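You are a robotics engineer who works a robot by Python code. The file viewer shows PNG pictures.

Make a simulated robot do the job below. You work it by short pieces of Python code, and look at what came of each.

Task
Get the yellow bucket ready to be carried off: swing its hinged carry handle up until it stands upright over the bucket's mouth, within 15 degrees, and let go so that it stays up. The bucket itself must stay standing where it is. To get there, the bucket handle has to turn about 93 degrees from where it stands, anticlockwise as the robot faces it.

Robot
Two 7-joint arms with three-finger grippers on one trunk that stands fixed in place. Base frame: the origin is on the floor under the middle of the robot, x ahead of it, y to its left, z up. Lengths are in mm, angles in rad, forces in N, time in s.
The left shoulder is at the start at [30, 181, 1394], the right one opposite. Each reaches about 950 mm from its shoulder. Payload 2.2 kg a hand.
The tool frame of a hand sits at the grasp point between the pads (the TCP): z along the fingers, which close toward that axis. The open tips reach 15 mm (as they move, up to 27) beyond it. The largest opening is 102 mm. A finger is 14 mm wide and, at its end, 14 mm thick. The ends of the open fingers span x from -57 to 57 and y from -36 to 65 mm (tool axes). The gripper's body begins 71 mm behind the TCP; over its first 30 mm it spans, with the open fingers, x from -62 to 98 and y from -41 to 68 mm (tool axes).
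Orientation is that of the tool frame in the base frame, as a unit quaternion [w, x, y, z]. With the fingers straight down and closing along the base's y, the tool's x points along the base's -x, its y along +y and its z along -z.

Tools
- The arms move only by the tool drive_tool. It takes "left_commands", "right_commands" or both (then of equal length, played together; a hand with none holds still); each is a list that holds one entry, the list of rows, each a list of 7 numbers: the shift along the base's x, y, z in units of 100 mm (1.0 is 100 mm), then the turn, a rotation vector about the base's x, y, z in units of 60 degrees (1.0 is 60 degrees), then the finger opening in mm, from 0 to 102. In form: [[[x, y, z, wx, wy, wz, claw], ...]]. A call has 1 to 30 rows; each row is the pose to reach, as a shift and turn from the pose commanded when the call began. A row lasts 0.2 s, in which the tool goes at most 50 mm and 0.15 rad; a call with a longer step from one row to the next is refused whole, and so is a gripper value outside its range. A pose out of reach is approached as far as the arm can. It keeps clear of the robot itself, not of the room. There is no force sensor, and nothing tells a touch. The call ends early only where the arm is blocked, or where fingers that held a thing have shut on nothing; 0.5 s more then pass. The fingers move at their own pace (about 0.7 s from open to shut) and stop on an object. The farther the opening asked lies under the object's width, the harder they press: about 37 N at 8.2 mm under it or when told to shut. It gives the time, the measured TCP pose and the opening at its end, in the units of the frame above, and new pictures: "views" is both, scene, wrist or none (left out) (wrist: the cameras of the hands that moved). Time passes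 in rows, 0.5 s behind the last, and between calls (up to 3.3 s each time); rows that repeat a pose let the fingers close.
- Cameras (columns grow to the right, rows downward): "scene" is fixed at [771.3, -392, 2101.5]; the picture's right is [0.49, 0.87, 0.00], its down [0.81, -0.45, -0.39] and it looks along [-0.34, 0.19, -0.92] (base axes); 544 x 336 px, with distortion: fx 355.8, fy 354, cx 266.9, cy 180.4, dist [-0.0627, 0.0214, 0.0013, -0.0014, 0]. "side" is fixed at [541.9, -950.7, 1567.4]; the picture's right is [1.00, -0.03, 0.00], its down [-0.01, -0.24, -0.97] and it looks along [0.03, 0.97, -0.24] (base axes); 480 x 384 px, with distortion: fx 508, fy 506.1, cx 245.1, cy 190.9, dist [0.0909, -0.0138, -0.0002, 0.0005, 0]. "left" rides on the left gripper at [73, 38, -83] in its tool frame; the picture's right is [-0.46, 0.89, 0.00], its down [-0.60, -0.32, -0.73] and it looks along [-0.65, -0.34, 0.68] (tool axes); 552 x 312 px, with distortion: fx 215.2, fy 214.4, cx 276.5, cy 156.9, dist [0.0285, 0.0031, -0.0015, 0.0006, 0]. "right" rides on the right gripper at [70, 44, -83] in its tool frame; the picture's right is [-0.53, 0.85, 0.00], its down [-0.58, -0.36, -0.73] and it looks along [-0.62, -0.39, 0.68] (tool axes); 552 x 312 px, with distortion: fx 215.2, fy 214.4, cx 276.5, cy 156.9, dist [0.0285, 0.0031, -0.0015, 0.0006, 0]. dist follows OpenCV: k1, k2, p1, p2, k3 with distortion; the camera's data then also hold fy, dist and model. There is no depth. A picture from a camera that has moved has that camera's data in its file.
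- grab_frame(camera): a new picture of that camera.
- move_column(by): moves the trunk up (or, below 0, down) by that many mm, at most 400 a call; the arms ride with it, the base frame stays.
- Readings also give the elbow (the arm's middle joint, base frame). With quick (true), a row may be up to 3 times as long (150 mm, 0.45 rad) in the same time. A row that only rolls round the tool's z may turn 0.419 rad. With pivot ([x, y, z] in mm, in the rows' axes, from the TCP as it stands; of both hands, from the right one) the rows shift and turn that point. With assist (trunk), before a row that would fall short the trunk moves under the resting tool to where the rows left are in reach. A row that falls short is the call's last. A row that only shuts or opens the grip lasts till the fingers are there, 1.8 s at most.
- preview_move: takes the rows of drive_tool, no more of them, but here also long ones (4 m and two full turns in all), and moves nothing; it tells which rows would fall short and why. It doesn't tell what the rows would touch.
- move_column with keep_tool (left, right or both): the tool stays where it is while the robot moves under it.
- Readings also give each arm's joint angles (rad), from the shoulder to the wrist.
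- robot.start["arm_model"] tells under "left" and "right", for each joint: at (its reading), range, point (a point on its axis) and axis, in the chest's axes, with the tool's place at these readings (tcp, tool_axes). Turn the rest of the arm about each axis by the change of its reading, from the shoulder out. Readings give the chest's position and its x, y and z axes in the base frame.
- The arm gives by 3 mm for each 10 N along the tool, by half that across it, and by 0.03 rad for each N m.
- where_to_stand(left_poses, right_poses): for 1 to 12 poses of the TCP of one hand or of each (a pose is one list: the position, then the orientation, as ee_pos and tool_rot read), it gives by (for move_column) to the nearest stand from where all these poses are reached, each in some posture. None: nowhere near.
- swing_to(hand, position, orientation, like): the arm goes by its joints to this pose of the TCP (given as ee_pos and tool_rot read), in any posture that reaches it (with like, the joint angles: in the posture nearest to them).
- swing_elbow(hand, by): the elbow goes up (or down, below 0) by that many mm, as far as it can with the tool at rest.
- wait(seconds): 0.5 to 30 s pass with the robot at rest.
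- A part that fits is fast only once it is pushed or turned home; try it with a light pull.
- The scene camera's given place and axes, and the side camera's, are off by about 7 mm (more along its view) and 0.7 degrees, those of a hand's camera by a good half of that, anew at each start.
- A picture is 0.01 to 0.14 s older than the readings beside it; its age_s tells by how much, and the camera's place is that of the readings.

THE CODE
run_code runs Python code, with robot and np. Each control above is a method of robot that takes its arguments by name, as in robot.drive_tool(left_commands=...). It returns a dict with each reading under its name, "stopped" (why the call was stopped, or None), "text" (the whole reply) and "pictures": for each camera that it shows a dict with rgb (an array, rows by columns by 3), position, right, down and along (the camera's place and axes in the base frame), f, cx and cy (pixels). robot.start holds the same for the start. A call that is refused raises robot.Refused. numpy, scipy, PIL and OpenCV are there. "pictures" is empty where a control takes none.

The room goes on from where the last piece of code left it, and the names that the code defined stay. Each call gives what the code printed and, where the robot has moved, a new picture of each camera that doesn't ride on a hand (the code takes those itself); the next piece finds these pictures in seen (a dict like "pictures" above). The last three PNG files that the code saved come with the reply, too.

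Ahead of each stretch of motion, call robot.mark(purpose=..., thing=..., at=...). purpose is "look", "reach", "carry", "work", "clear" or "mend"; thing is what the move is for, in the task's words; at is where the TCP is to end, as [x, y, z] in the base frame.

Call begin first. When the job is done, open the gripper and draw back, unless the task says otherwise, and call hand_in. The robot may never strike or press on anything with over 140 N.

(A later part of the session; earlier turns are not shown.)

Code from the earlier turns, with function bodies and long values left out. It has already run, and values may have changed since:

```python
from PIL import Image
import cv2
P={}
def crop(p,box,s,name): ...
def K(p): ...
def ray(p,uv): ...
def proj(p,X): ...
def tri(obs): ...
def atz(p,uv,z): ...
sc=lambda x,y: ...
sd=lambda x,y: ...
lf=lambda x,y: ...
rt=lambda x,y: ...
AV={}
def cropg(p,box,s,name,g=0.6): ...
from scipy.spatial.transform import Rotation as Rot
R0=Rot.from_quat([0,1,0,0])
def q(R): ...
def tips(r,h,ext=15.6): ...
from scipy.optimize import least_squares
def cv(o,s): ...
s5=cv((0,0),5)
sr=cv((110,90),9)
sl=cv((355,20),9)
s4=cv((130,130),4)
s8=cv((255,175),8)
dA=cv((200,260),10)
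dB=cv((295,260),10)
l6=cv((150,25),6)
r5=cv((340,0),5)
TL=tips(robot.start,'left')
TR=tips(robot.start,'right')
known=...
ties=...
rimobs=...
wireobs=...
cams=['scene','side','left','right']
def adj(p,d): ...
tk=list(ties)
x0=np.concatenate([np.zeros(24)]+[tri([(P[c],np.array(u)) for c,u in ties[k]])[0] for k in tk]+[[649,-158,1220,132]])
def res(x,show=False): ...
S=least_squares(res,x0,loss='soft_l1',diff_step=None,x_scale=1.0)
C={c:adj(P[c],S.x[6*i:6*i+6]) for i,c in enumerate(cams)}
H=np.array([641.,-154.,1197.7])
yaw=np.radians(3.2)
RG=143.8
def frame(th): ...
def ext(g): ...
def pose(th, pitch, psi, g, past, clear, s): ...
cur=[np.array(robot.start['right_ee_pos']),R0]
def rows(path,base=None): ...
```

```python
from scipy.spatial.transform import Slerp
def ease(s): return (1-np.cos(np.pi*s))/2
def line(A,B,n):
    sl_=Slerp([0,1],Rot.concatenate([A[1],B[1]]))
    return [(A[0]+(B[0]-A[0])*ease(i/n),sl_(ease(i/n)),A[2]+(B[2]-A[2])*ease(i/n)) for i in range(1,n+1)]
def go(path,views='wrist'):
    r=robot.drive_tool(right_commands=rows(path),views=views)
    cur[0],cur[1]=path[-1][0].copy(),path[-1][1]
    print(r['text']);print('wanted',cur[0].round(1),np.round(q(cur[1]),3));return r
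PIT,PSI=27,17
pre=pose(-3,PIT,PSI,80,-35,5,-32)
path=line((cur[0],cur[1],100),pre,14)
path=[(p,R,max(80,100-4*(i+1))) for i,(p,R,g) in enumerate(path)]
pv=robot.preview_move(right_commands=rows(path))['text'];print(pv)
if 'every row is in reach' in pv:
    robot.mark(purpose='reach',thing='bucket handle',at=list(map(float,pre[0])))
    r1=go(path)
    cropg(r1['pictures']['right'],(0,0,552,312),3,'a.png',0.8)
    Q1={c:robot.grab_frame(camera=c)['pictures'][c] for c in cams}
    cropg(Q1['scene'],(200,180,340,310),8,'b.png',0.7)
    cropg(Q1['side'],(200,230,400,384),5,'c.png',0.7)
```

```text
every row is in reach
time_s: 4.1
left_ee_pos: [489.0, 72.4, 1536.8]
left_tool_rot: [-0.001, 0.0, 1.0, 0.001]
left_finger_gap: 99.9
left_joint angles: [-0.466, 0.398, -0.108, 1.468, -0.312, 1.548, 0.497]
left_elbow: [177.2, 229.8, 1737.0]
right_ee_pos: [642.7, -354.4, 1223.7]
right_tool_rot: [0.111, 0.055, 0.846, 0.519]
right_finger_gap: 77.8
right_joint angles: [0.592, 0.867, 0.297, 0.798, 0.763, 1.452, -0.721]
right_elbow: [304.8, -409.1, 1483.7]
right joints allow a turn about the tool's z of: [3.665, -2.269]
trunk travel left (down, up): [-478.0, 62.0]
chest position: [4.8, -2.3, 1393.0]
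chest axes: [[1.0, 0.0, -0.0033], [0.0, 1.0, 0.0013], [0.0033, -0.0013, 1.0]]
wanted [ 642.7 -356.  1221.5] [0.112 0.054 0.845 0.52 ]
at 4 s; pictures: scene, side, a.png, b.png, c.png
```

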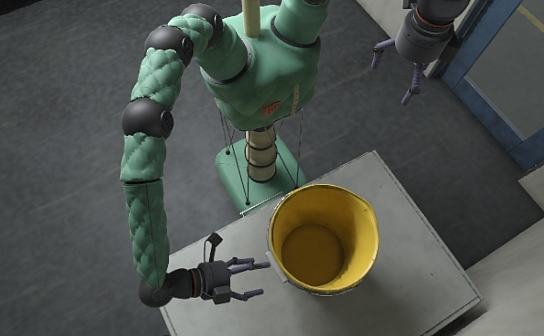

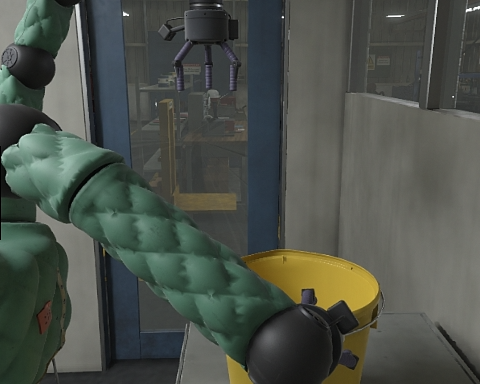

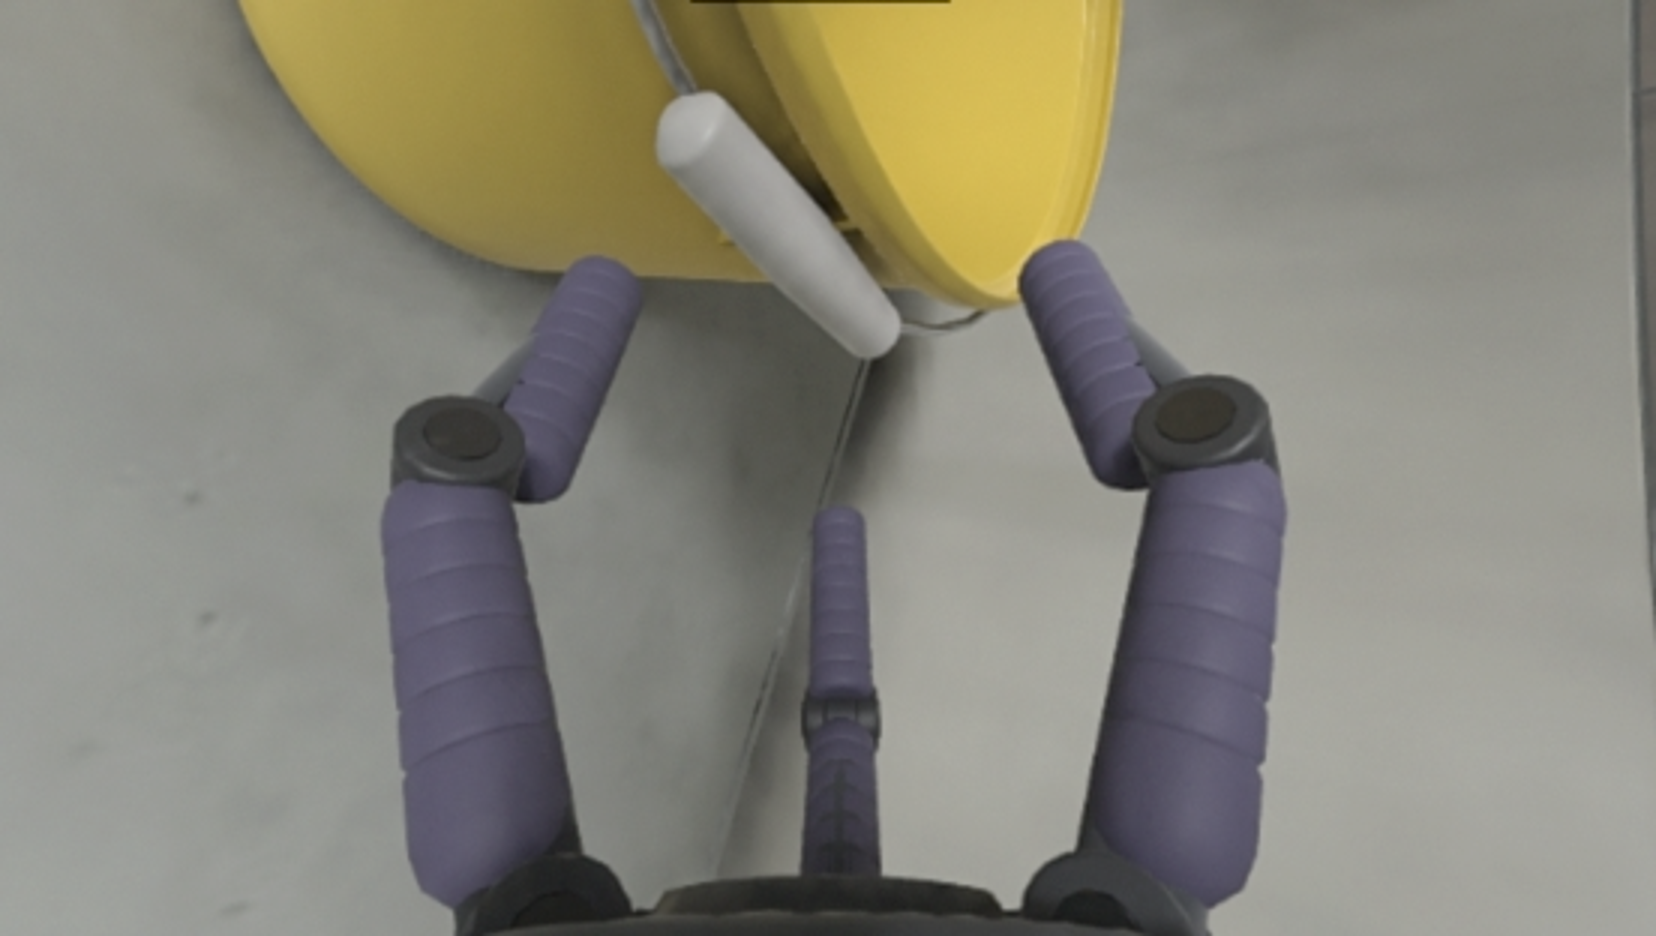

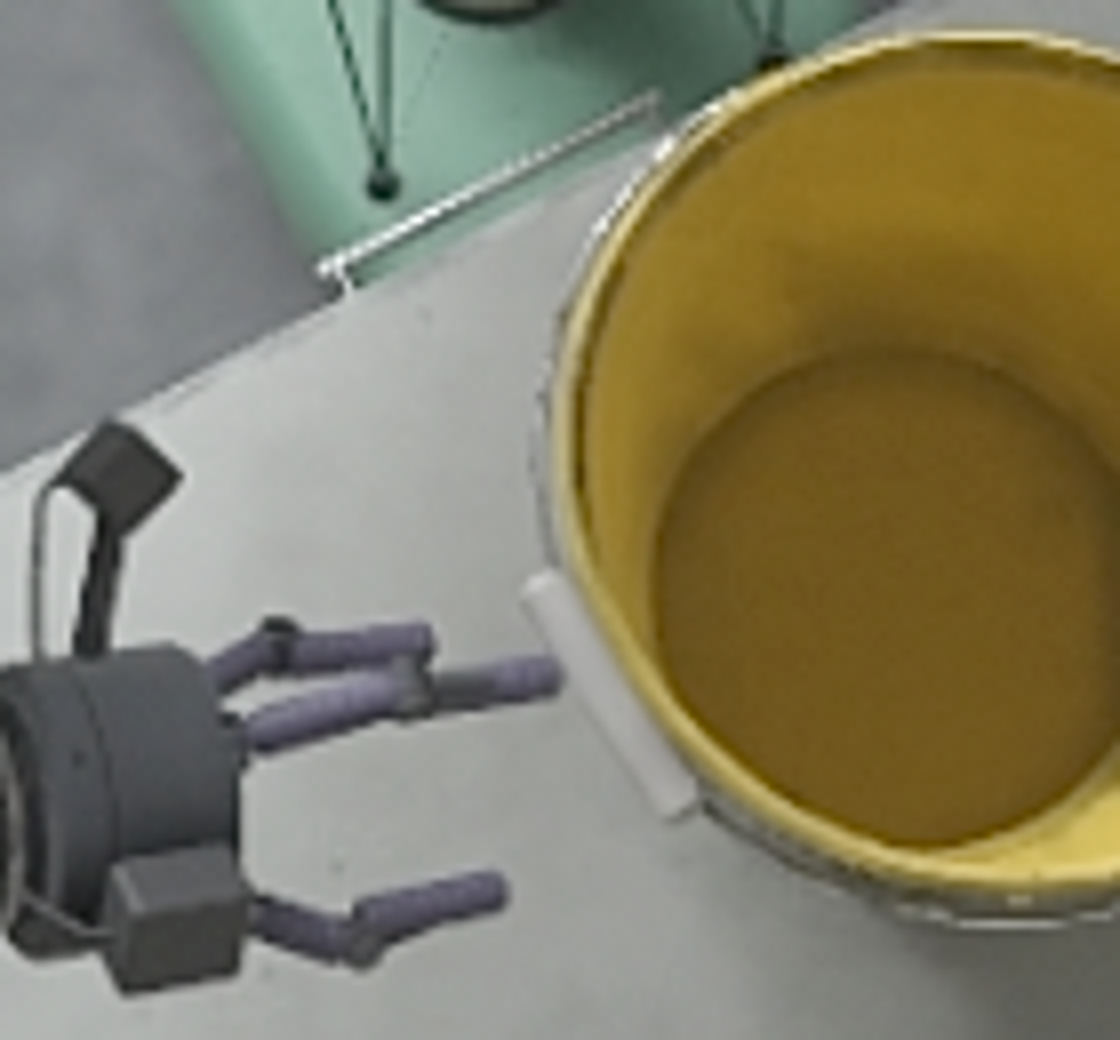

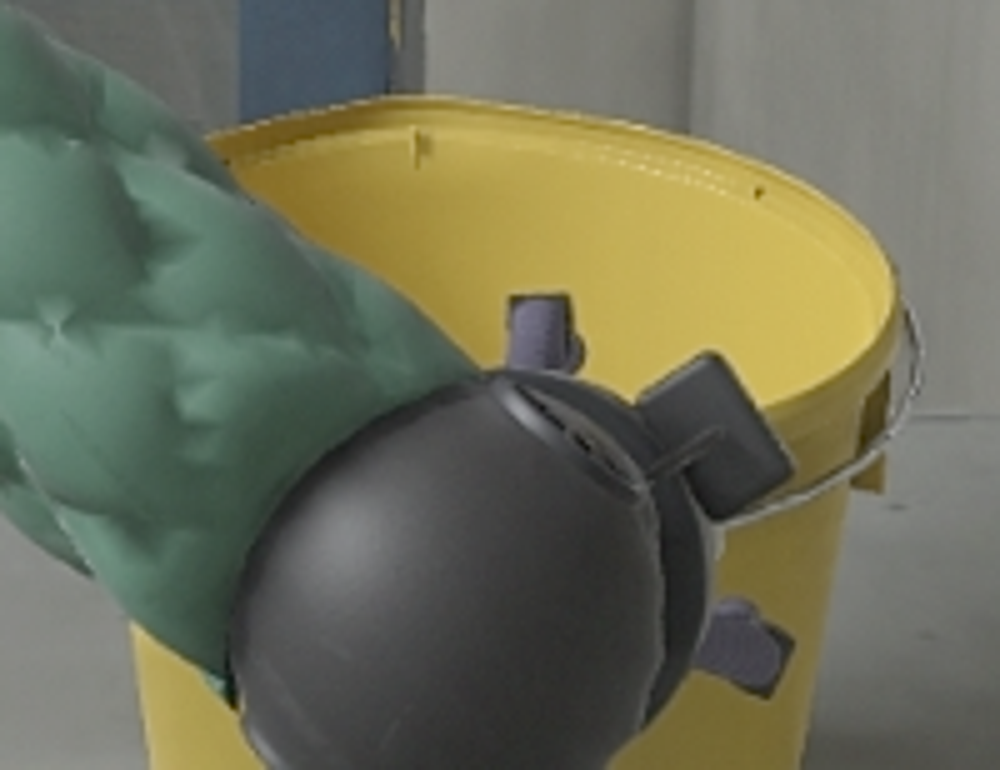

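```python
from PIL import ImageDraw
g1=robot.grab_frame(camera='right');print(g1['text']);W=g1['pictures']['right']
st=g1 if 'right_ee_pos' in g1 else r1
def RR(r): qq=r['right_tool_rot'];return Rot.from_quat([*qq[1:],qq[0]])
print('cam in tool',RR(st).inv().apply(W['position']-st['right_ee_pos']),RR(robot.start).inv().apply(P['right']['position']-robot.start['right_ee_pos']))
print([RR(st).inv().apply(W[k]).round(3) for k in ['right','down','along']],[RR(robot.start).inv().apply(P['right'][k]).round(3) for k in ['right','down','along']])
def circ(c,e1,e2,r,a0=0,a1=360,n=90):
    t=np.radians(np.linspace(a0,a1,n))[:,None];return c+r*(np.cos(t)*e1+np.sin(t)*e2)
def overlay(p,st,th,box,s,name,rgb=None):
    a_=np.clip(np.asarray(p['rgb'] if rgb is None else rgb,float)/255,0,1)**.8*255
    im=Image.fromarray(a_.astype(np.uint8)).crop(box);im=im.resize((im.width*s,im.height*s),Image.BICUBIC);D=ImageDraw.Draw(im)
    def dr(X,col):
        X=X[(X-p['position'])@p['along']>20]
        if len(X)>1: D.line([tuple(v) for v in np.clip((proj(p,X)-box[:2]+.5)*s-.5,-5000,5000)],fill=col)
    a,u,t=frame(th);ex,ey=np.eye(3)[:2]
    dr(circ(H,a,u,145,0,180),'red')
    for s_,r_ in [(-42.5,9),(0,10.5),(42.5,9)]:dr(circ(H+RG*u+s_*a,u,t,r_),'blue')
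    dr(circ(np.array([H[0],H[1],H[2]+19]),ex,ey,135),'green');dr(circ(np.array([H[0],H[1],H[2]+7]),ex,ey,140),'cyan')
    R=RR(st)
    for T in tips(st,'right',ext(st['right_finger_gap'])):
        for b in [0,50]: dr(circ(T-R.apply([0,0,b]),R.apply(ex),R.apply(ey),7),'magenta')
    im.save(name)
overlay(W,st,-3,(130,0,430,260),5,'a.png')
overlay(C['scene'],st,-3,(215,175,390,310),8,'b.png',Q1['scene']['rgb'])
```

```text
taken
cam in tool [ 70.69738031  41.31979823 -84.38112758] [ 67.7         42.86511443 -82.51443489]
[array([-0.534,  0.845,  0.002]), array([-0.577, -0.363, -0.731]), array([-0.618, -0.392,  0.682])] [array([-0.533,  0.846,  0.002]), array([-0.578, -0.362, -0.731]), array([-0.618, -0.391,  0.682])]
at 4 s; pictures: a.png, b.png
```

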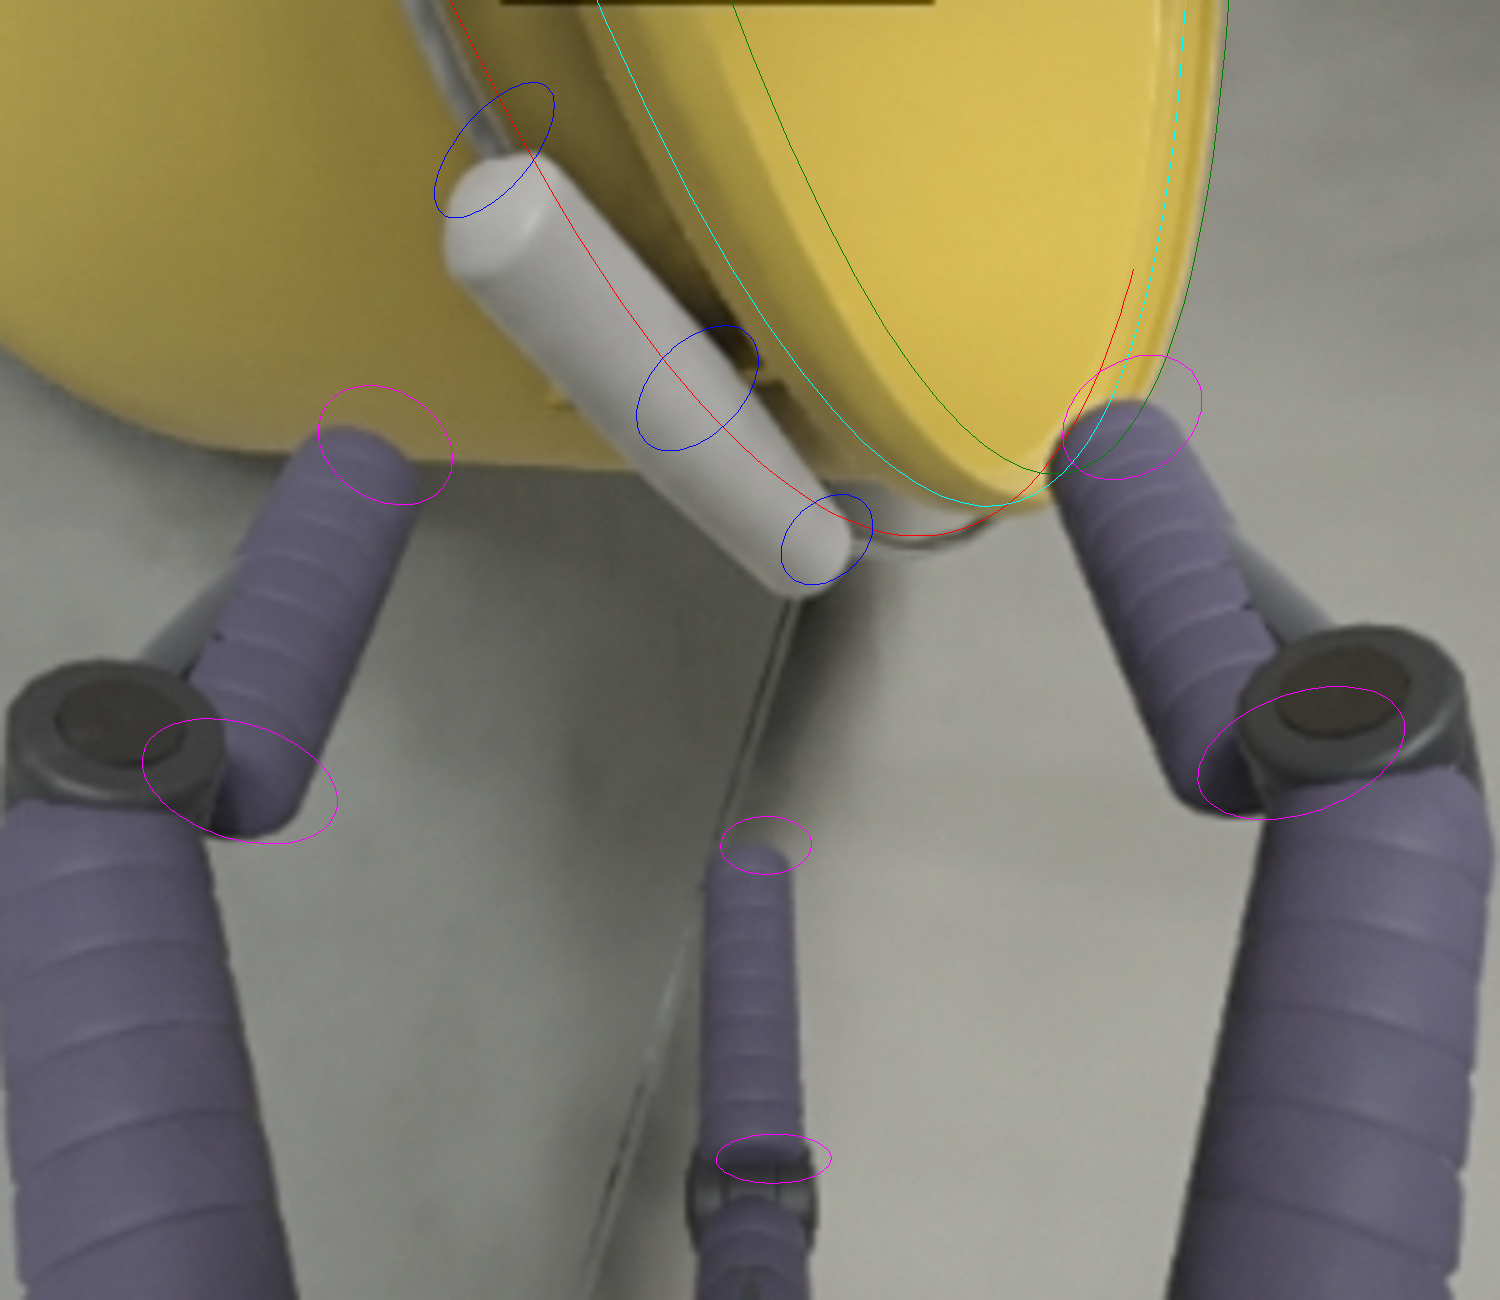

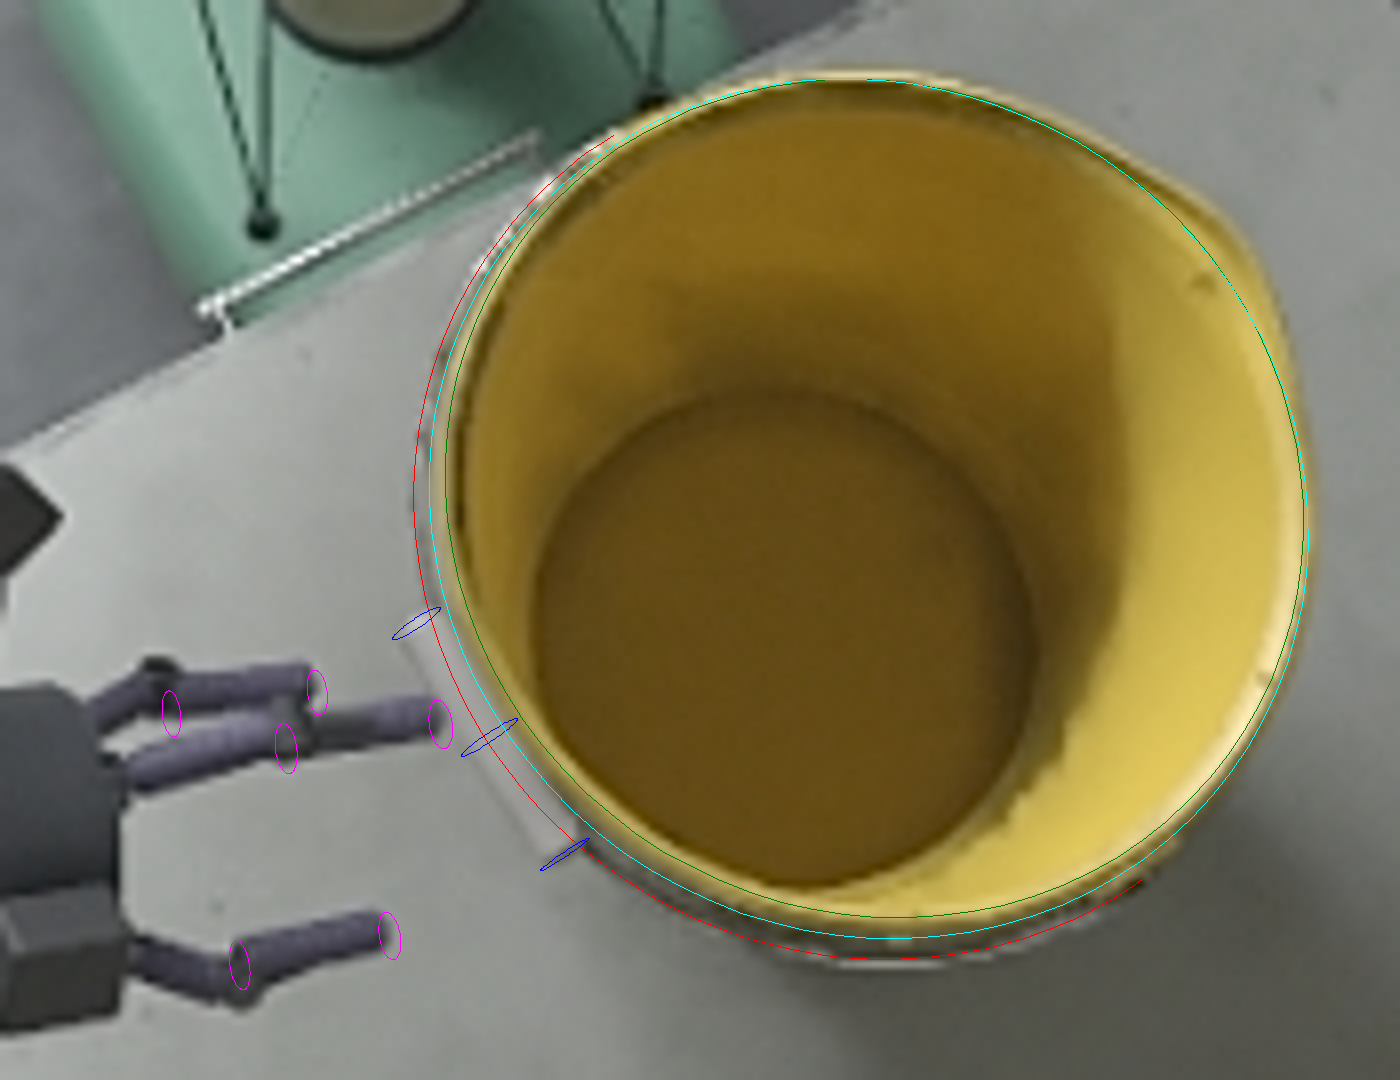

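```python
Wavg=np.mean([robot.grab_frame(camera='right')['pictures']['right']['rgb'].astype(float) for i in range(5)],0)
def contour(score,thr,s=4):
    m=(cv2.resize(cv2.GaussianBlur(score,(0,0),.6),None,fx=s,fy=s,interpolation=cv2.INTER_CUBIC)>thr).astype(np.uint8)
    cs,_=cv2.findContours(m,cv2.RETR_EXTERNAL,cv2.CHAIN_APPROX_NONE)
    return [(c[:,0]+.5)/s-.5 for c in cs if len(c)>200]
w5=cv((130,0),5)
fing={2:[(305,445),(270,505),(243,560),(418,500),(380,600),(340,700),(305,790),(340,426),(380,437),(410,465)],
0:[(1050,485),(1095,600),(1140,710),(1168,780),(1180,430),(1215,495),(1135,400),(1090,412),(1060,440)],
1:[(708,880),(704,1000),(700,1140),(792,880),(798,1000),(805,1140),(750,843)]}
gripW=[(445,230),(460,185),(520,151),(555,170),(620,243),(700,332),(770,420),(830,503),(851,545),(835,585),(797,599),(770,587),(700,528),(620,452),(540,367),(460,283)]
wireW=[(415,0),(450,75),(492,148),(870,548),(920,549),(965,537),(990,521)]
im=Image.fromarray((np.clip(Wavg/255,0,1)**.8*255).astype(np.uint8)).crop((130,0,430,260)).resize((1500,1300),Image.BICUBIC);D=ImageDraw.Draw(im)
for p in sum(fing.values(),[])+gripW+wireW: D.ellipse([p[0]-3,p[1]-3,p[0]+3,p[1]+3],fill='red')
im.save('a.png')
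def sdf_cyl(X,c,ax,hl,r0,r1,rd):
    v=X-c;s=v@ax;rho=np.linalg.norm(v-s[...,None]*ax,axis=-1);r=r0+(r1-r0)*np.clip(abs(s)/hl,0,1)**1.5
    d1=rho-(r-rd);d2=abs(s)-(hl-rd)
    return np.minimum(np.maximum(d1,d2),0)+np.hypot(np.maximum(d1,0),np.maximum(d2,0))-rd
def sil(p,uv,c,ax,hl,r0,r1,rd):
    o,d=ray(p,uv);tt=(c-o)@d+np.linspace(-60,60,601);return sdf_cyl(o+tt[:,None]*d,c,ax,hl,r0,r1,rd).min()
q8=cv((200,180),8)
gripS=[dA(*p) for p in [(812,790),(850,728),(850,858),(950,720),(950,862)]]+[dB(*p) for p in [(150,710),(150,866),(400,710),(400,845),(497,775)]]
gripC=[s8(*p) for p in [(100,668),(140,735),(190,815),(97,615),(243,857)]]
pc,Rc=cur[0].copy(),cur[1]
mount=dict(W);mount['position']=np.array([70,44,-83.])
for k,v in zip(['right','down','along'],[[-.5335,.8455,.002],[-.5775,-.3625,-.731],[-.618,-.3915,.682]]):mount[k]=np.array(v)/np.linalg.norm(v)
def place(m,p,R):
    o=dict(m);o['position']=p+R.apply(m['position'])
    for k in ['right','down','along']:o[k]=R.apply(m[k])
    return o
tk2=[k for k in tk if k not in('gn','gf','hn')]
names=dict(sc=6,sd=6,lf=6,mt=6,dl=3,dr=3,dn=6,g=1,e=1,fr=1,H=3,yaw=1,rw=1,rg=1,th=1,gp=3,T=3*len(tk2))
def unpack(x):
    o={};i=0
    for k,n in names.items():o[k]=x[i:i+n] if n>1 else x[i];i+=n
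    return o
y0=np.concatenate([S.x[:18],np.zeros(18),[79,21.5,6.8],H,[3.2,145,146,-3],[43,10.7,9]]+[S.x[24+3*tk.index(k):27+3*tk.index(k)] for k in tk2])
def res2(x,show=False):
    v=unpack(x);r={}
    m=adj(mount,v['mt']);Rn=Rot.from_rotvec(np.radians(v['dn'][3:]))*Rc;pn=pc+v['dn'][:3]
    Cc={'scene':adj(P['scene'],v['sc']),'side':adj(P['side'],v['sd']),'left':adj(P['left'],v['lf']),'right':place(m,np.array(robot.start['right_ee_pos'])+v['dr'],R0),'W':place(m,pn,Rn)}
    sg=np.array([5,5,5,.5,.5,.5])
    r['prior']=np.r_[v['sc']/sg,v['sd']/sg,v['lf']/sg/.6,v['mt']/sg/.6,v['dl']/1.5,v['dr']/1.5,v['dn']/[1,1,1,.3,.3,.3],(v['g']-79)/1,(v['e']-21.5)/1,(v['th']+3)/.5,(v['fr']-7)/.3]
    r['known']=np.concatenate([proj(Cc[c],X+(v['dl'] if X[1]>0 else v['dr']))[0]-u for c,X,u in known])/.7
    r['ties']=np.concatenate([proj(Cc[c],v['T'][3*j:3*j+3])[0]-u for j,k in enumerate(tk2) for c,u in ties[k]])/.8
    rr=v['g']/2+7;zz=Rn.apply([0,0,1]);T=[pn+Rn.apply([rr*np.cos(a),rr*np.sin(a),v['e']]) for a in np.radians([90,210,330])]
    r['fing']=np.array([sil(Cc['W'],w5(*p),T[i]-27*zz,zz,27,v['fr'],v['fr'],2) for i in fing for p in fing[i]])/.5
    r['fsc']=np.concatenate([proj(Cc['scene'],T[i])[0]-q8(*p) for i,p in [(0,(560,673)),(1,(505,888)),(2,(432,640))]])/.7
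    ya,th=np.radians([v['yaw'],v['th']]);a=np.array([np.cos(ya),np.sin(ya),0]);h=np.array([np.sin(ya),-np.cos(ya),0]);u=h*np.cos(th)+[0,0,np.sin(th)];t=np.cross(u,a)
    G=v['H']+v['rg']*u
    r['grip']=np.r_[[sil(Cc['W'],w5(*p),G,a,*v['gp'],2)/.6 for p in gripW],[sil(Cc['side'],p,G,a,*v['gp'],2)/1 for p in gripS],[sil(Cc['scene'],p,G,a,*v['gp'],2)/2 for p in gripC]]
    e=[]
    for c,pts,sgm in [(c,wireobs[c],1.5) for c in wireobs]+[('W',[w5(*p) for p in wireW],.8)]:
        for uv in pts:
            o,d=ray(Cc[c],uv);X=o+d*((v['H']-o)@t)/(d@t)-v['H'];n=np.linalg.norm(X);mm=np.cross(np.cross(t,X/n),d);mm/=np.linalg.norm(mm);e.append((n-v['rw'])*abs(mm@X/n)/sgm)
    r['wire']=np.array(e)
    r['hn']=np.concatenate([proj(Cc[c],v['H']-v['rw']*a)[0]-u_ for c,u_ in ties['hn']])/1
    if show:
        for k in r:print(k,r[k].round(1))
        for k in v:print(k,np.round(v[k],2))
        print('G',G);return Cc,m,v
    return np.concatenate(list(r.values()))
S2=least_squares(res2,y0,loss='soft_l1',max_nfev=60)
C2,M2,V=res2(S2.x,True)
```

```text
prior [-1.2  0.6 -1.8  0.1 -0.1 -0.1 -0.7 -0.6  0.1 -0.1 -0.3  0.9  0.1  0.4
 -0.5  1.  -0.   0.3  0.8  0.5 -0.4  0.4 -0.3  0.2  0.3 -0.3 -0.5  0.8
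 -1.2 -0.1 -0.4  0.6  0.8  0.2  0.1 -0.3  0.9  0.1  0.  -1.8]
known [-0.2  0.  -1.7 -0.   1.3 -0.2  0.  -0.3 -1.2  0.   0.5 -0.1 -0.2  0.8
  0.6 -0.8 -0.3 -1.2  0.5  1. ]
ties [ 0.2 -0.2  0.2  0.1 -0.4  0.1 -0.  -0.2  0.1  0.2  0.1  0.3 -0.2 -0.1
  0.   0.2 -0.2 -0.  -0.2 -1.   0.6  0.1  0.3 -0.1 -0.2  0.  -0.1  0.1]
fing [-0.6 -0.2 -0.5  0.1 -0.4 -0.9 -1.1  0.1 -0.   0.1  0.9  0.2 -0.6 -0.8
  0.2  0.1 -0.4 -0.6 -0.2  0.1  0.4  0.5  0.   0.3  0.5  0.6]
fsc [-0.6 -0.   0.1  0.   0.1  0.1]
grip [-1.   0.2 -0.4  0.2 -0.2 -0.1 -0.2  0.  -0.4  0.2 -0.2  0.3  0.2 -0.2
 -0.3  0.4  1.5  0.7 -0.2  0.4  0.   0.2  0.5  0.2 -0.   0.5 -0.4 -0.6
 -0.1  0.7 -0.9]
wire [ 0.2  0.1 -0.3 -0.1  0.3  1.4  0.1 -0.2  0.2 -0.2 -0.3 -0.2  0.1 -0.2
 -0.   0.7  0.5  0.3 -0.4 -0.1 -0.2 -0.2 -0.   0.3  0.3  0.   0.1  0.3
 -0.1 -0.5 -0.6  0.1  0.1]
hn [ 0.2 -0.2  0.1 -0.2]
sc [-5.94  3.14 -9.05  0.04 -0.06 -0.06]
sd [-3.69 -2.97  0.32 -0.07 -0.15  0.46]
lf [ 0.38  1.3  -1.38  0.3  -0.01  0.1 ]
mt [ 2.39  1.48 -1.15  0.13 -0.09  0.05]
dl [ 0.49 -0.39 -0.73]
dr [ 1.26 -1.82 -0.11]
dn [-0.45  0.65  0.84  0.07  0.02 -0.09]
g 79.88
e 21.56
fr 6.46
H [ 643.4  -152.07 1194.47]
yaw 3.54
rw 146.38
rg 145.38
th -3.0
gp [43.46 10.26  8.35]
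T [ 429.64 -649.27  940.91 1039.23 -636.97  931.5   431.11  250.95  943.77
 1033.11  246.96  942.77  637.4   -19.17 1203.99  757.27  -79.88 1203.81]
G [ 652.375352   -296.98210509 1186.86538046]
at 4 s; pictures: a.png
```

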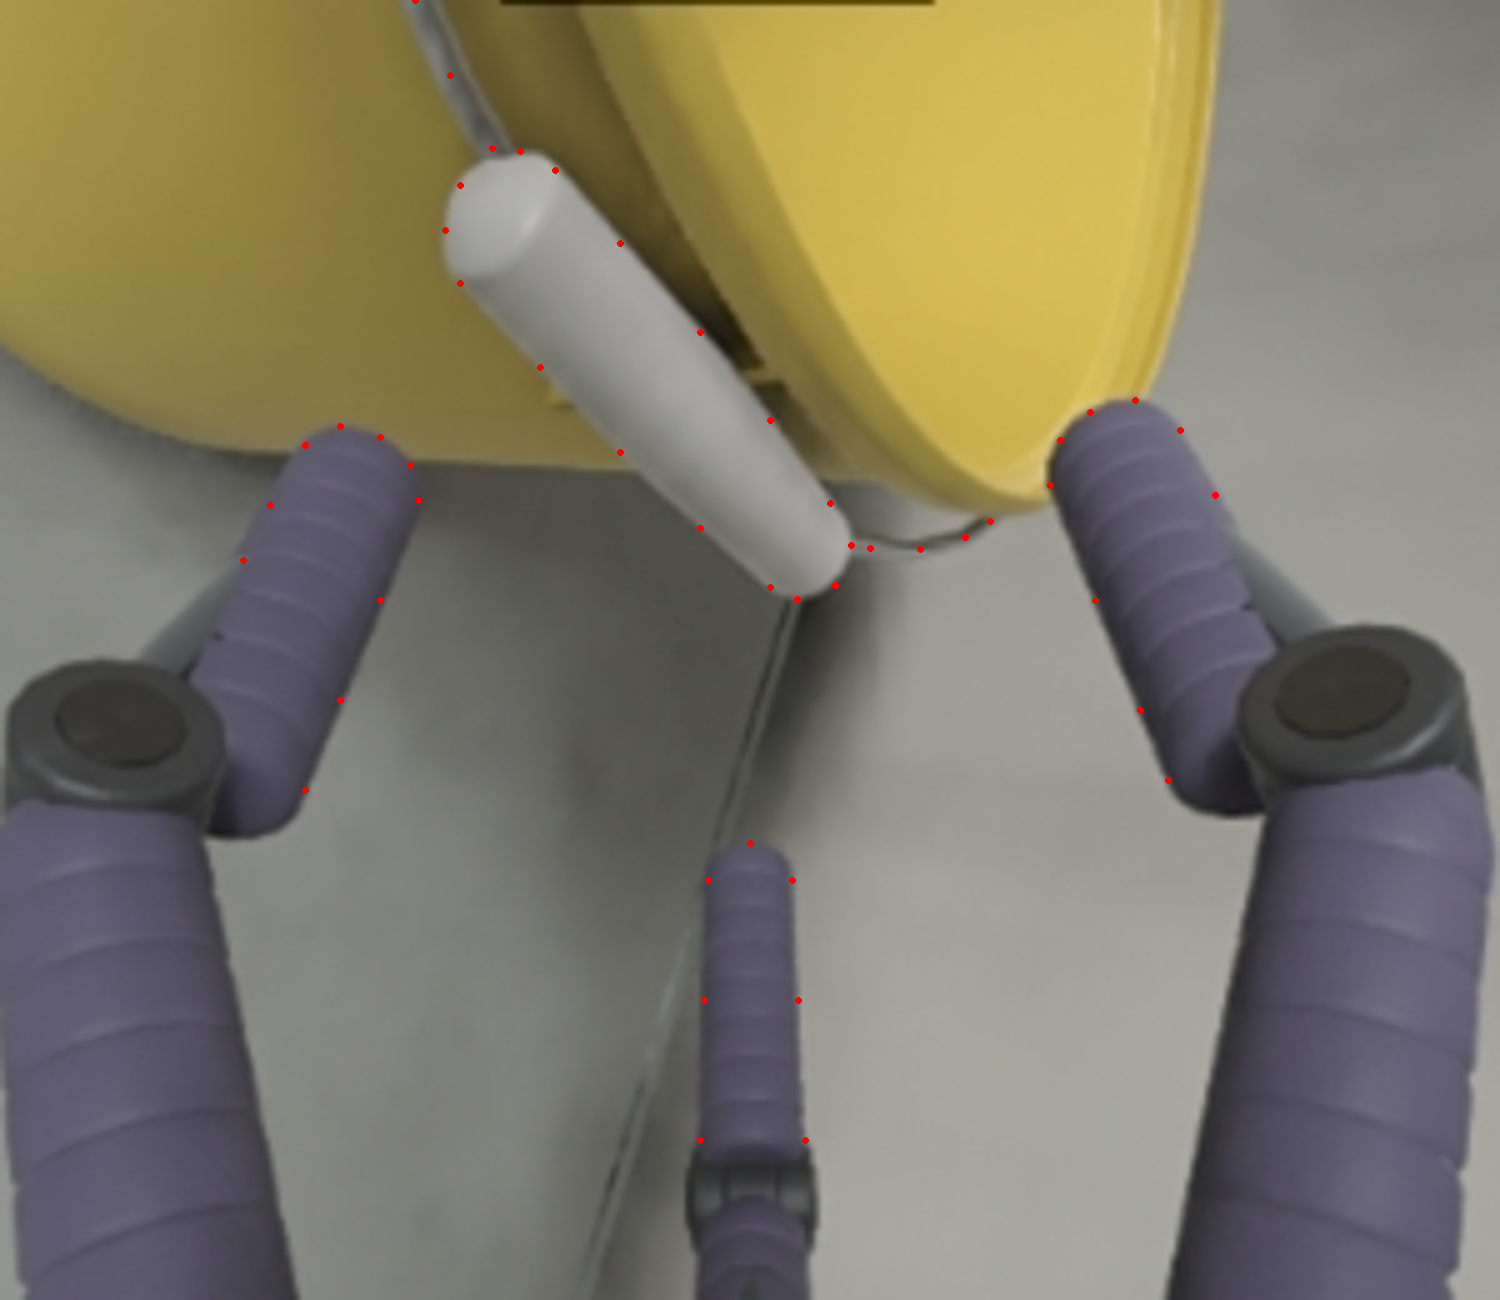

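```python
Hv=V['H']
for nm,pts in [('lower',[(580,20),(620,100),(680,210),(740,305),(800,385),(860,445),(950,503),(1000,513)]),('top',[(700,15),(740,110),(800,235),(860,340),(920,425),(985,468),(1218,50),(1205,200),(1170,350)])]:
    f=lambda x:[np.linalg.norm(atz(C2['W'],w5(*p),x[1])[:2]-Hv[:2])-x[0] for p in pts]
    s_=least_squares(f,[138,1205]);print(nm,s_.x[0],s_.x[1]-Hv[2],np.round(s_.fun,1))
# wall radius from side silhouette
for p in [(190,420),(215,600),(270,990)]:
    o,d=ray(C2['side'],dA(*p));t=((Hv-o)[:2]@d[:2])/(d[:2]@d[:2]);X=o+t*d;print('wall',np.linalg.norm((X-Hv)[:2]),X[2]-Hv[2])
for p in [(748,700),(695,990),(848,290),(845,350)]:
    o,d=ray(C2['side'],dB(*p));t=((Hv-o)[:2]@d[:2])/(d[:2]@d[:2]);X=o+t*d;print('wall/rim',np.linalg.norm((X-Hv)[:2]),X[2]-Hv[2])
H=V['H']-V['dn'][:3];yaw=np.radians(V['yaw']);RG=145.6
def clearance(ps,th):
    p,R,g=ps;r=g/2+7;out=[];og=[]
    a,u,t=frame(th)
    for an in np.radians([90,210,330]):
        X=np.concatenate([circ(np.array([r*np.cos(an),r*np.sin(an),ext(g)-b]),np.eye(3)[0],np.eye(3)[1],7 if b else 5.5,n=24) for b in [0]+list(range(2,52,2))]);X=p+R.apply(X)
        rho=np.linalg.norm((X-H)[:,:2],axis=1);z=X[:,2]-H[2]
        def box(r0,r1,z0,z1):
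            d1=np.maximum(r0-rho,rho-r1);d2=np.maximum(z0-z,z-z1);return (np.minimum(np.maximum(d1,d2),0)+np.hypot(np.maximum(d1,0),np.maximum(d2,0))).min()
        out.append(min(box(130,140,6,20),box(120,130,-80,6)));og.append(sdf_cyl(X,H+RG*u,a,43.5,10.3,8.4,2).min())
    return np.round(out,1),np.round(og,1)
for th,pit,past,cl in [(-3,27,-35,3),(-3,27,7,3),(0,27,7,-1),(5,28,7,-1),(10,29,7,-1),(14,30,7,-1),(18,31,7,-1),(22,33,7,-1),(26,35,10,-1)]:
    print(th,*clearance(pose(th,pit,17,80,past,cl,-32),th))
```

```text
lower 138.57608607082446 7.868429221161023 [ 1.7  1.   0.2 -0.6 -1.1 -1.8 -0.8  1.4]
top 138.34233464430926 21.76668094538968 [ 1.2  0.8  0.2 -0.2 -0.1 -2.7 -1.9  2.3  0.3]
wall 129.10783557630867 -19.446765102251675
wall 125.09704107508885 -53.34316065759458
wall 116.00271487105434 -128.60381595308763
wall/rim 126.55378138710262 -55.38335885575066
wall/rim 120.59586994062471 -110.26395324343457
wall/rim 138.33226874858536 20.348464369050134
wall/rim 138.45091231857998 9.879475732885567
-3 [41.4 65.3 48. ] [53.5 49.3 27.8]
-3 [14.3 37.9 19. ] [34.  14.4  3.9]
0 [25.5 32.5 17.5] [37.9 11.9 -0.1]
5 [37.9 30.7  9. ] [37.9 11.9 -0.1]
10 [50.3 29.2  5.7] [37.9 11.9 -0.1]
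14 [60.2 29.5  4.5] [37.9 11.9 -0.1]
18 [70.  32.   7.1] [37.9 11.9 -0.1]
22 [79.6 36.5 13.4] [37.9 11.9 -0.1]
26 [88.1 40.1 20.5] [37.6 10.  -0.1]
at 4 s; pictures: none, as the robot has not moved
```

```python
under=pose(-3,PIT,PSI,80,8,2.5,-32)
path=line((cur[0],cur[1],80),under,4)
for p in path: print(*clearance(p,-3))
robot.mark(purpose='reach',thing='bucket handle',at=list(map(float,under[0])))
r2=go(path)
def state(g): return {'right_ee_pos':cur[0],'right_tool_rot':q(cur[1]),'right_finger_gap':g}
def look(th,g):
    Q={c:robot.grab_frame(camera=c)['pictures'][c] for c in cams}
    overlay(place(M2,cur[0],cur[1]),state(g),th,(100,0,460,260),4,'a.png',Q['right']['rgb'])
    overlay(C2['scene'],state(g),th,(215,165,390,310),7,'b.png',Q['scene']['rgb'])
    overlay(C2['side'],state(g),th,(190,170,410,384),5,'c.png',Q['side']['rgb']);return Q
Q2=look(-3,80)
```

```text
[38.  60.  43.4] [51.5 44.1 22.6]
[26.  49.1 33.5] [42.1 30.4 10. ]
[17.3 40.  23.7] [35.7 17.7  3.2]
[14.3 37.  17.9] [34.3 13.4  3.4]
time_s: 5.4
left_ee_pos: [489.0, 72.1, 1536.8]
left_tool_rot: [-0.001, 0.0, 1.0, 0.001]
left_finger_gap: 99.9
left_joint angles: [-0.466, 0.396, -0.108, 1.468, -0.312, 1.548, 0.499]
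left_elbow: [177.2, 229.8, 1737.0]
right_ee_pos: [656.6, -317.1, 1201.5]
right_tool_rot: [0.108, 0.051, 0.844, 0.523]
right_finger_gap: 77.8
right_joint angles: [0.545, 0.899, 0.319, 0.799, 0.787, 1.395, -0.737]
right_elbow: [318.6, -392.9, 1470.5]
right joints allow a turn about the tool's z of: [3.665, -2.269]
trunk travel left (down, up): [-478.0, 62.0]
chest position: [5.0, -2.2, 1393.0]
chest axes: [[1.0, -0.0001, -0.0034], [0.0001, 1.0, 0.0013], [0.0034, -0.0013, 1.0]]
wanted [ 657.  -318.  1200.9] [0.11  0.051 0.845 0.52 ]
at 5 s; pictures: scene, side, a.png, b.png, c.png
```

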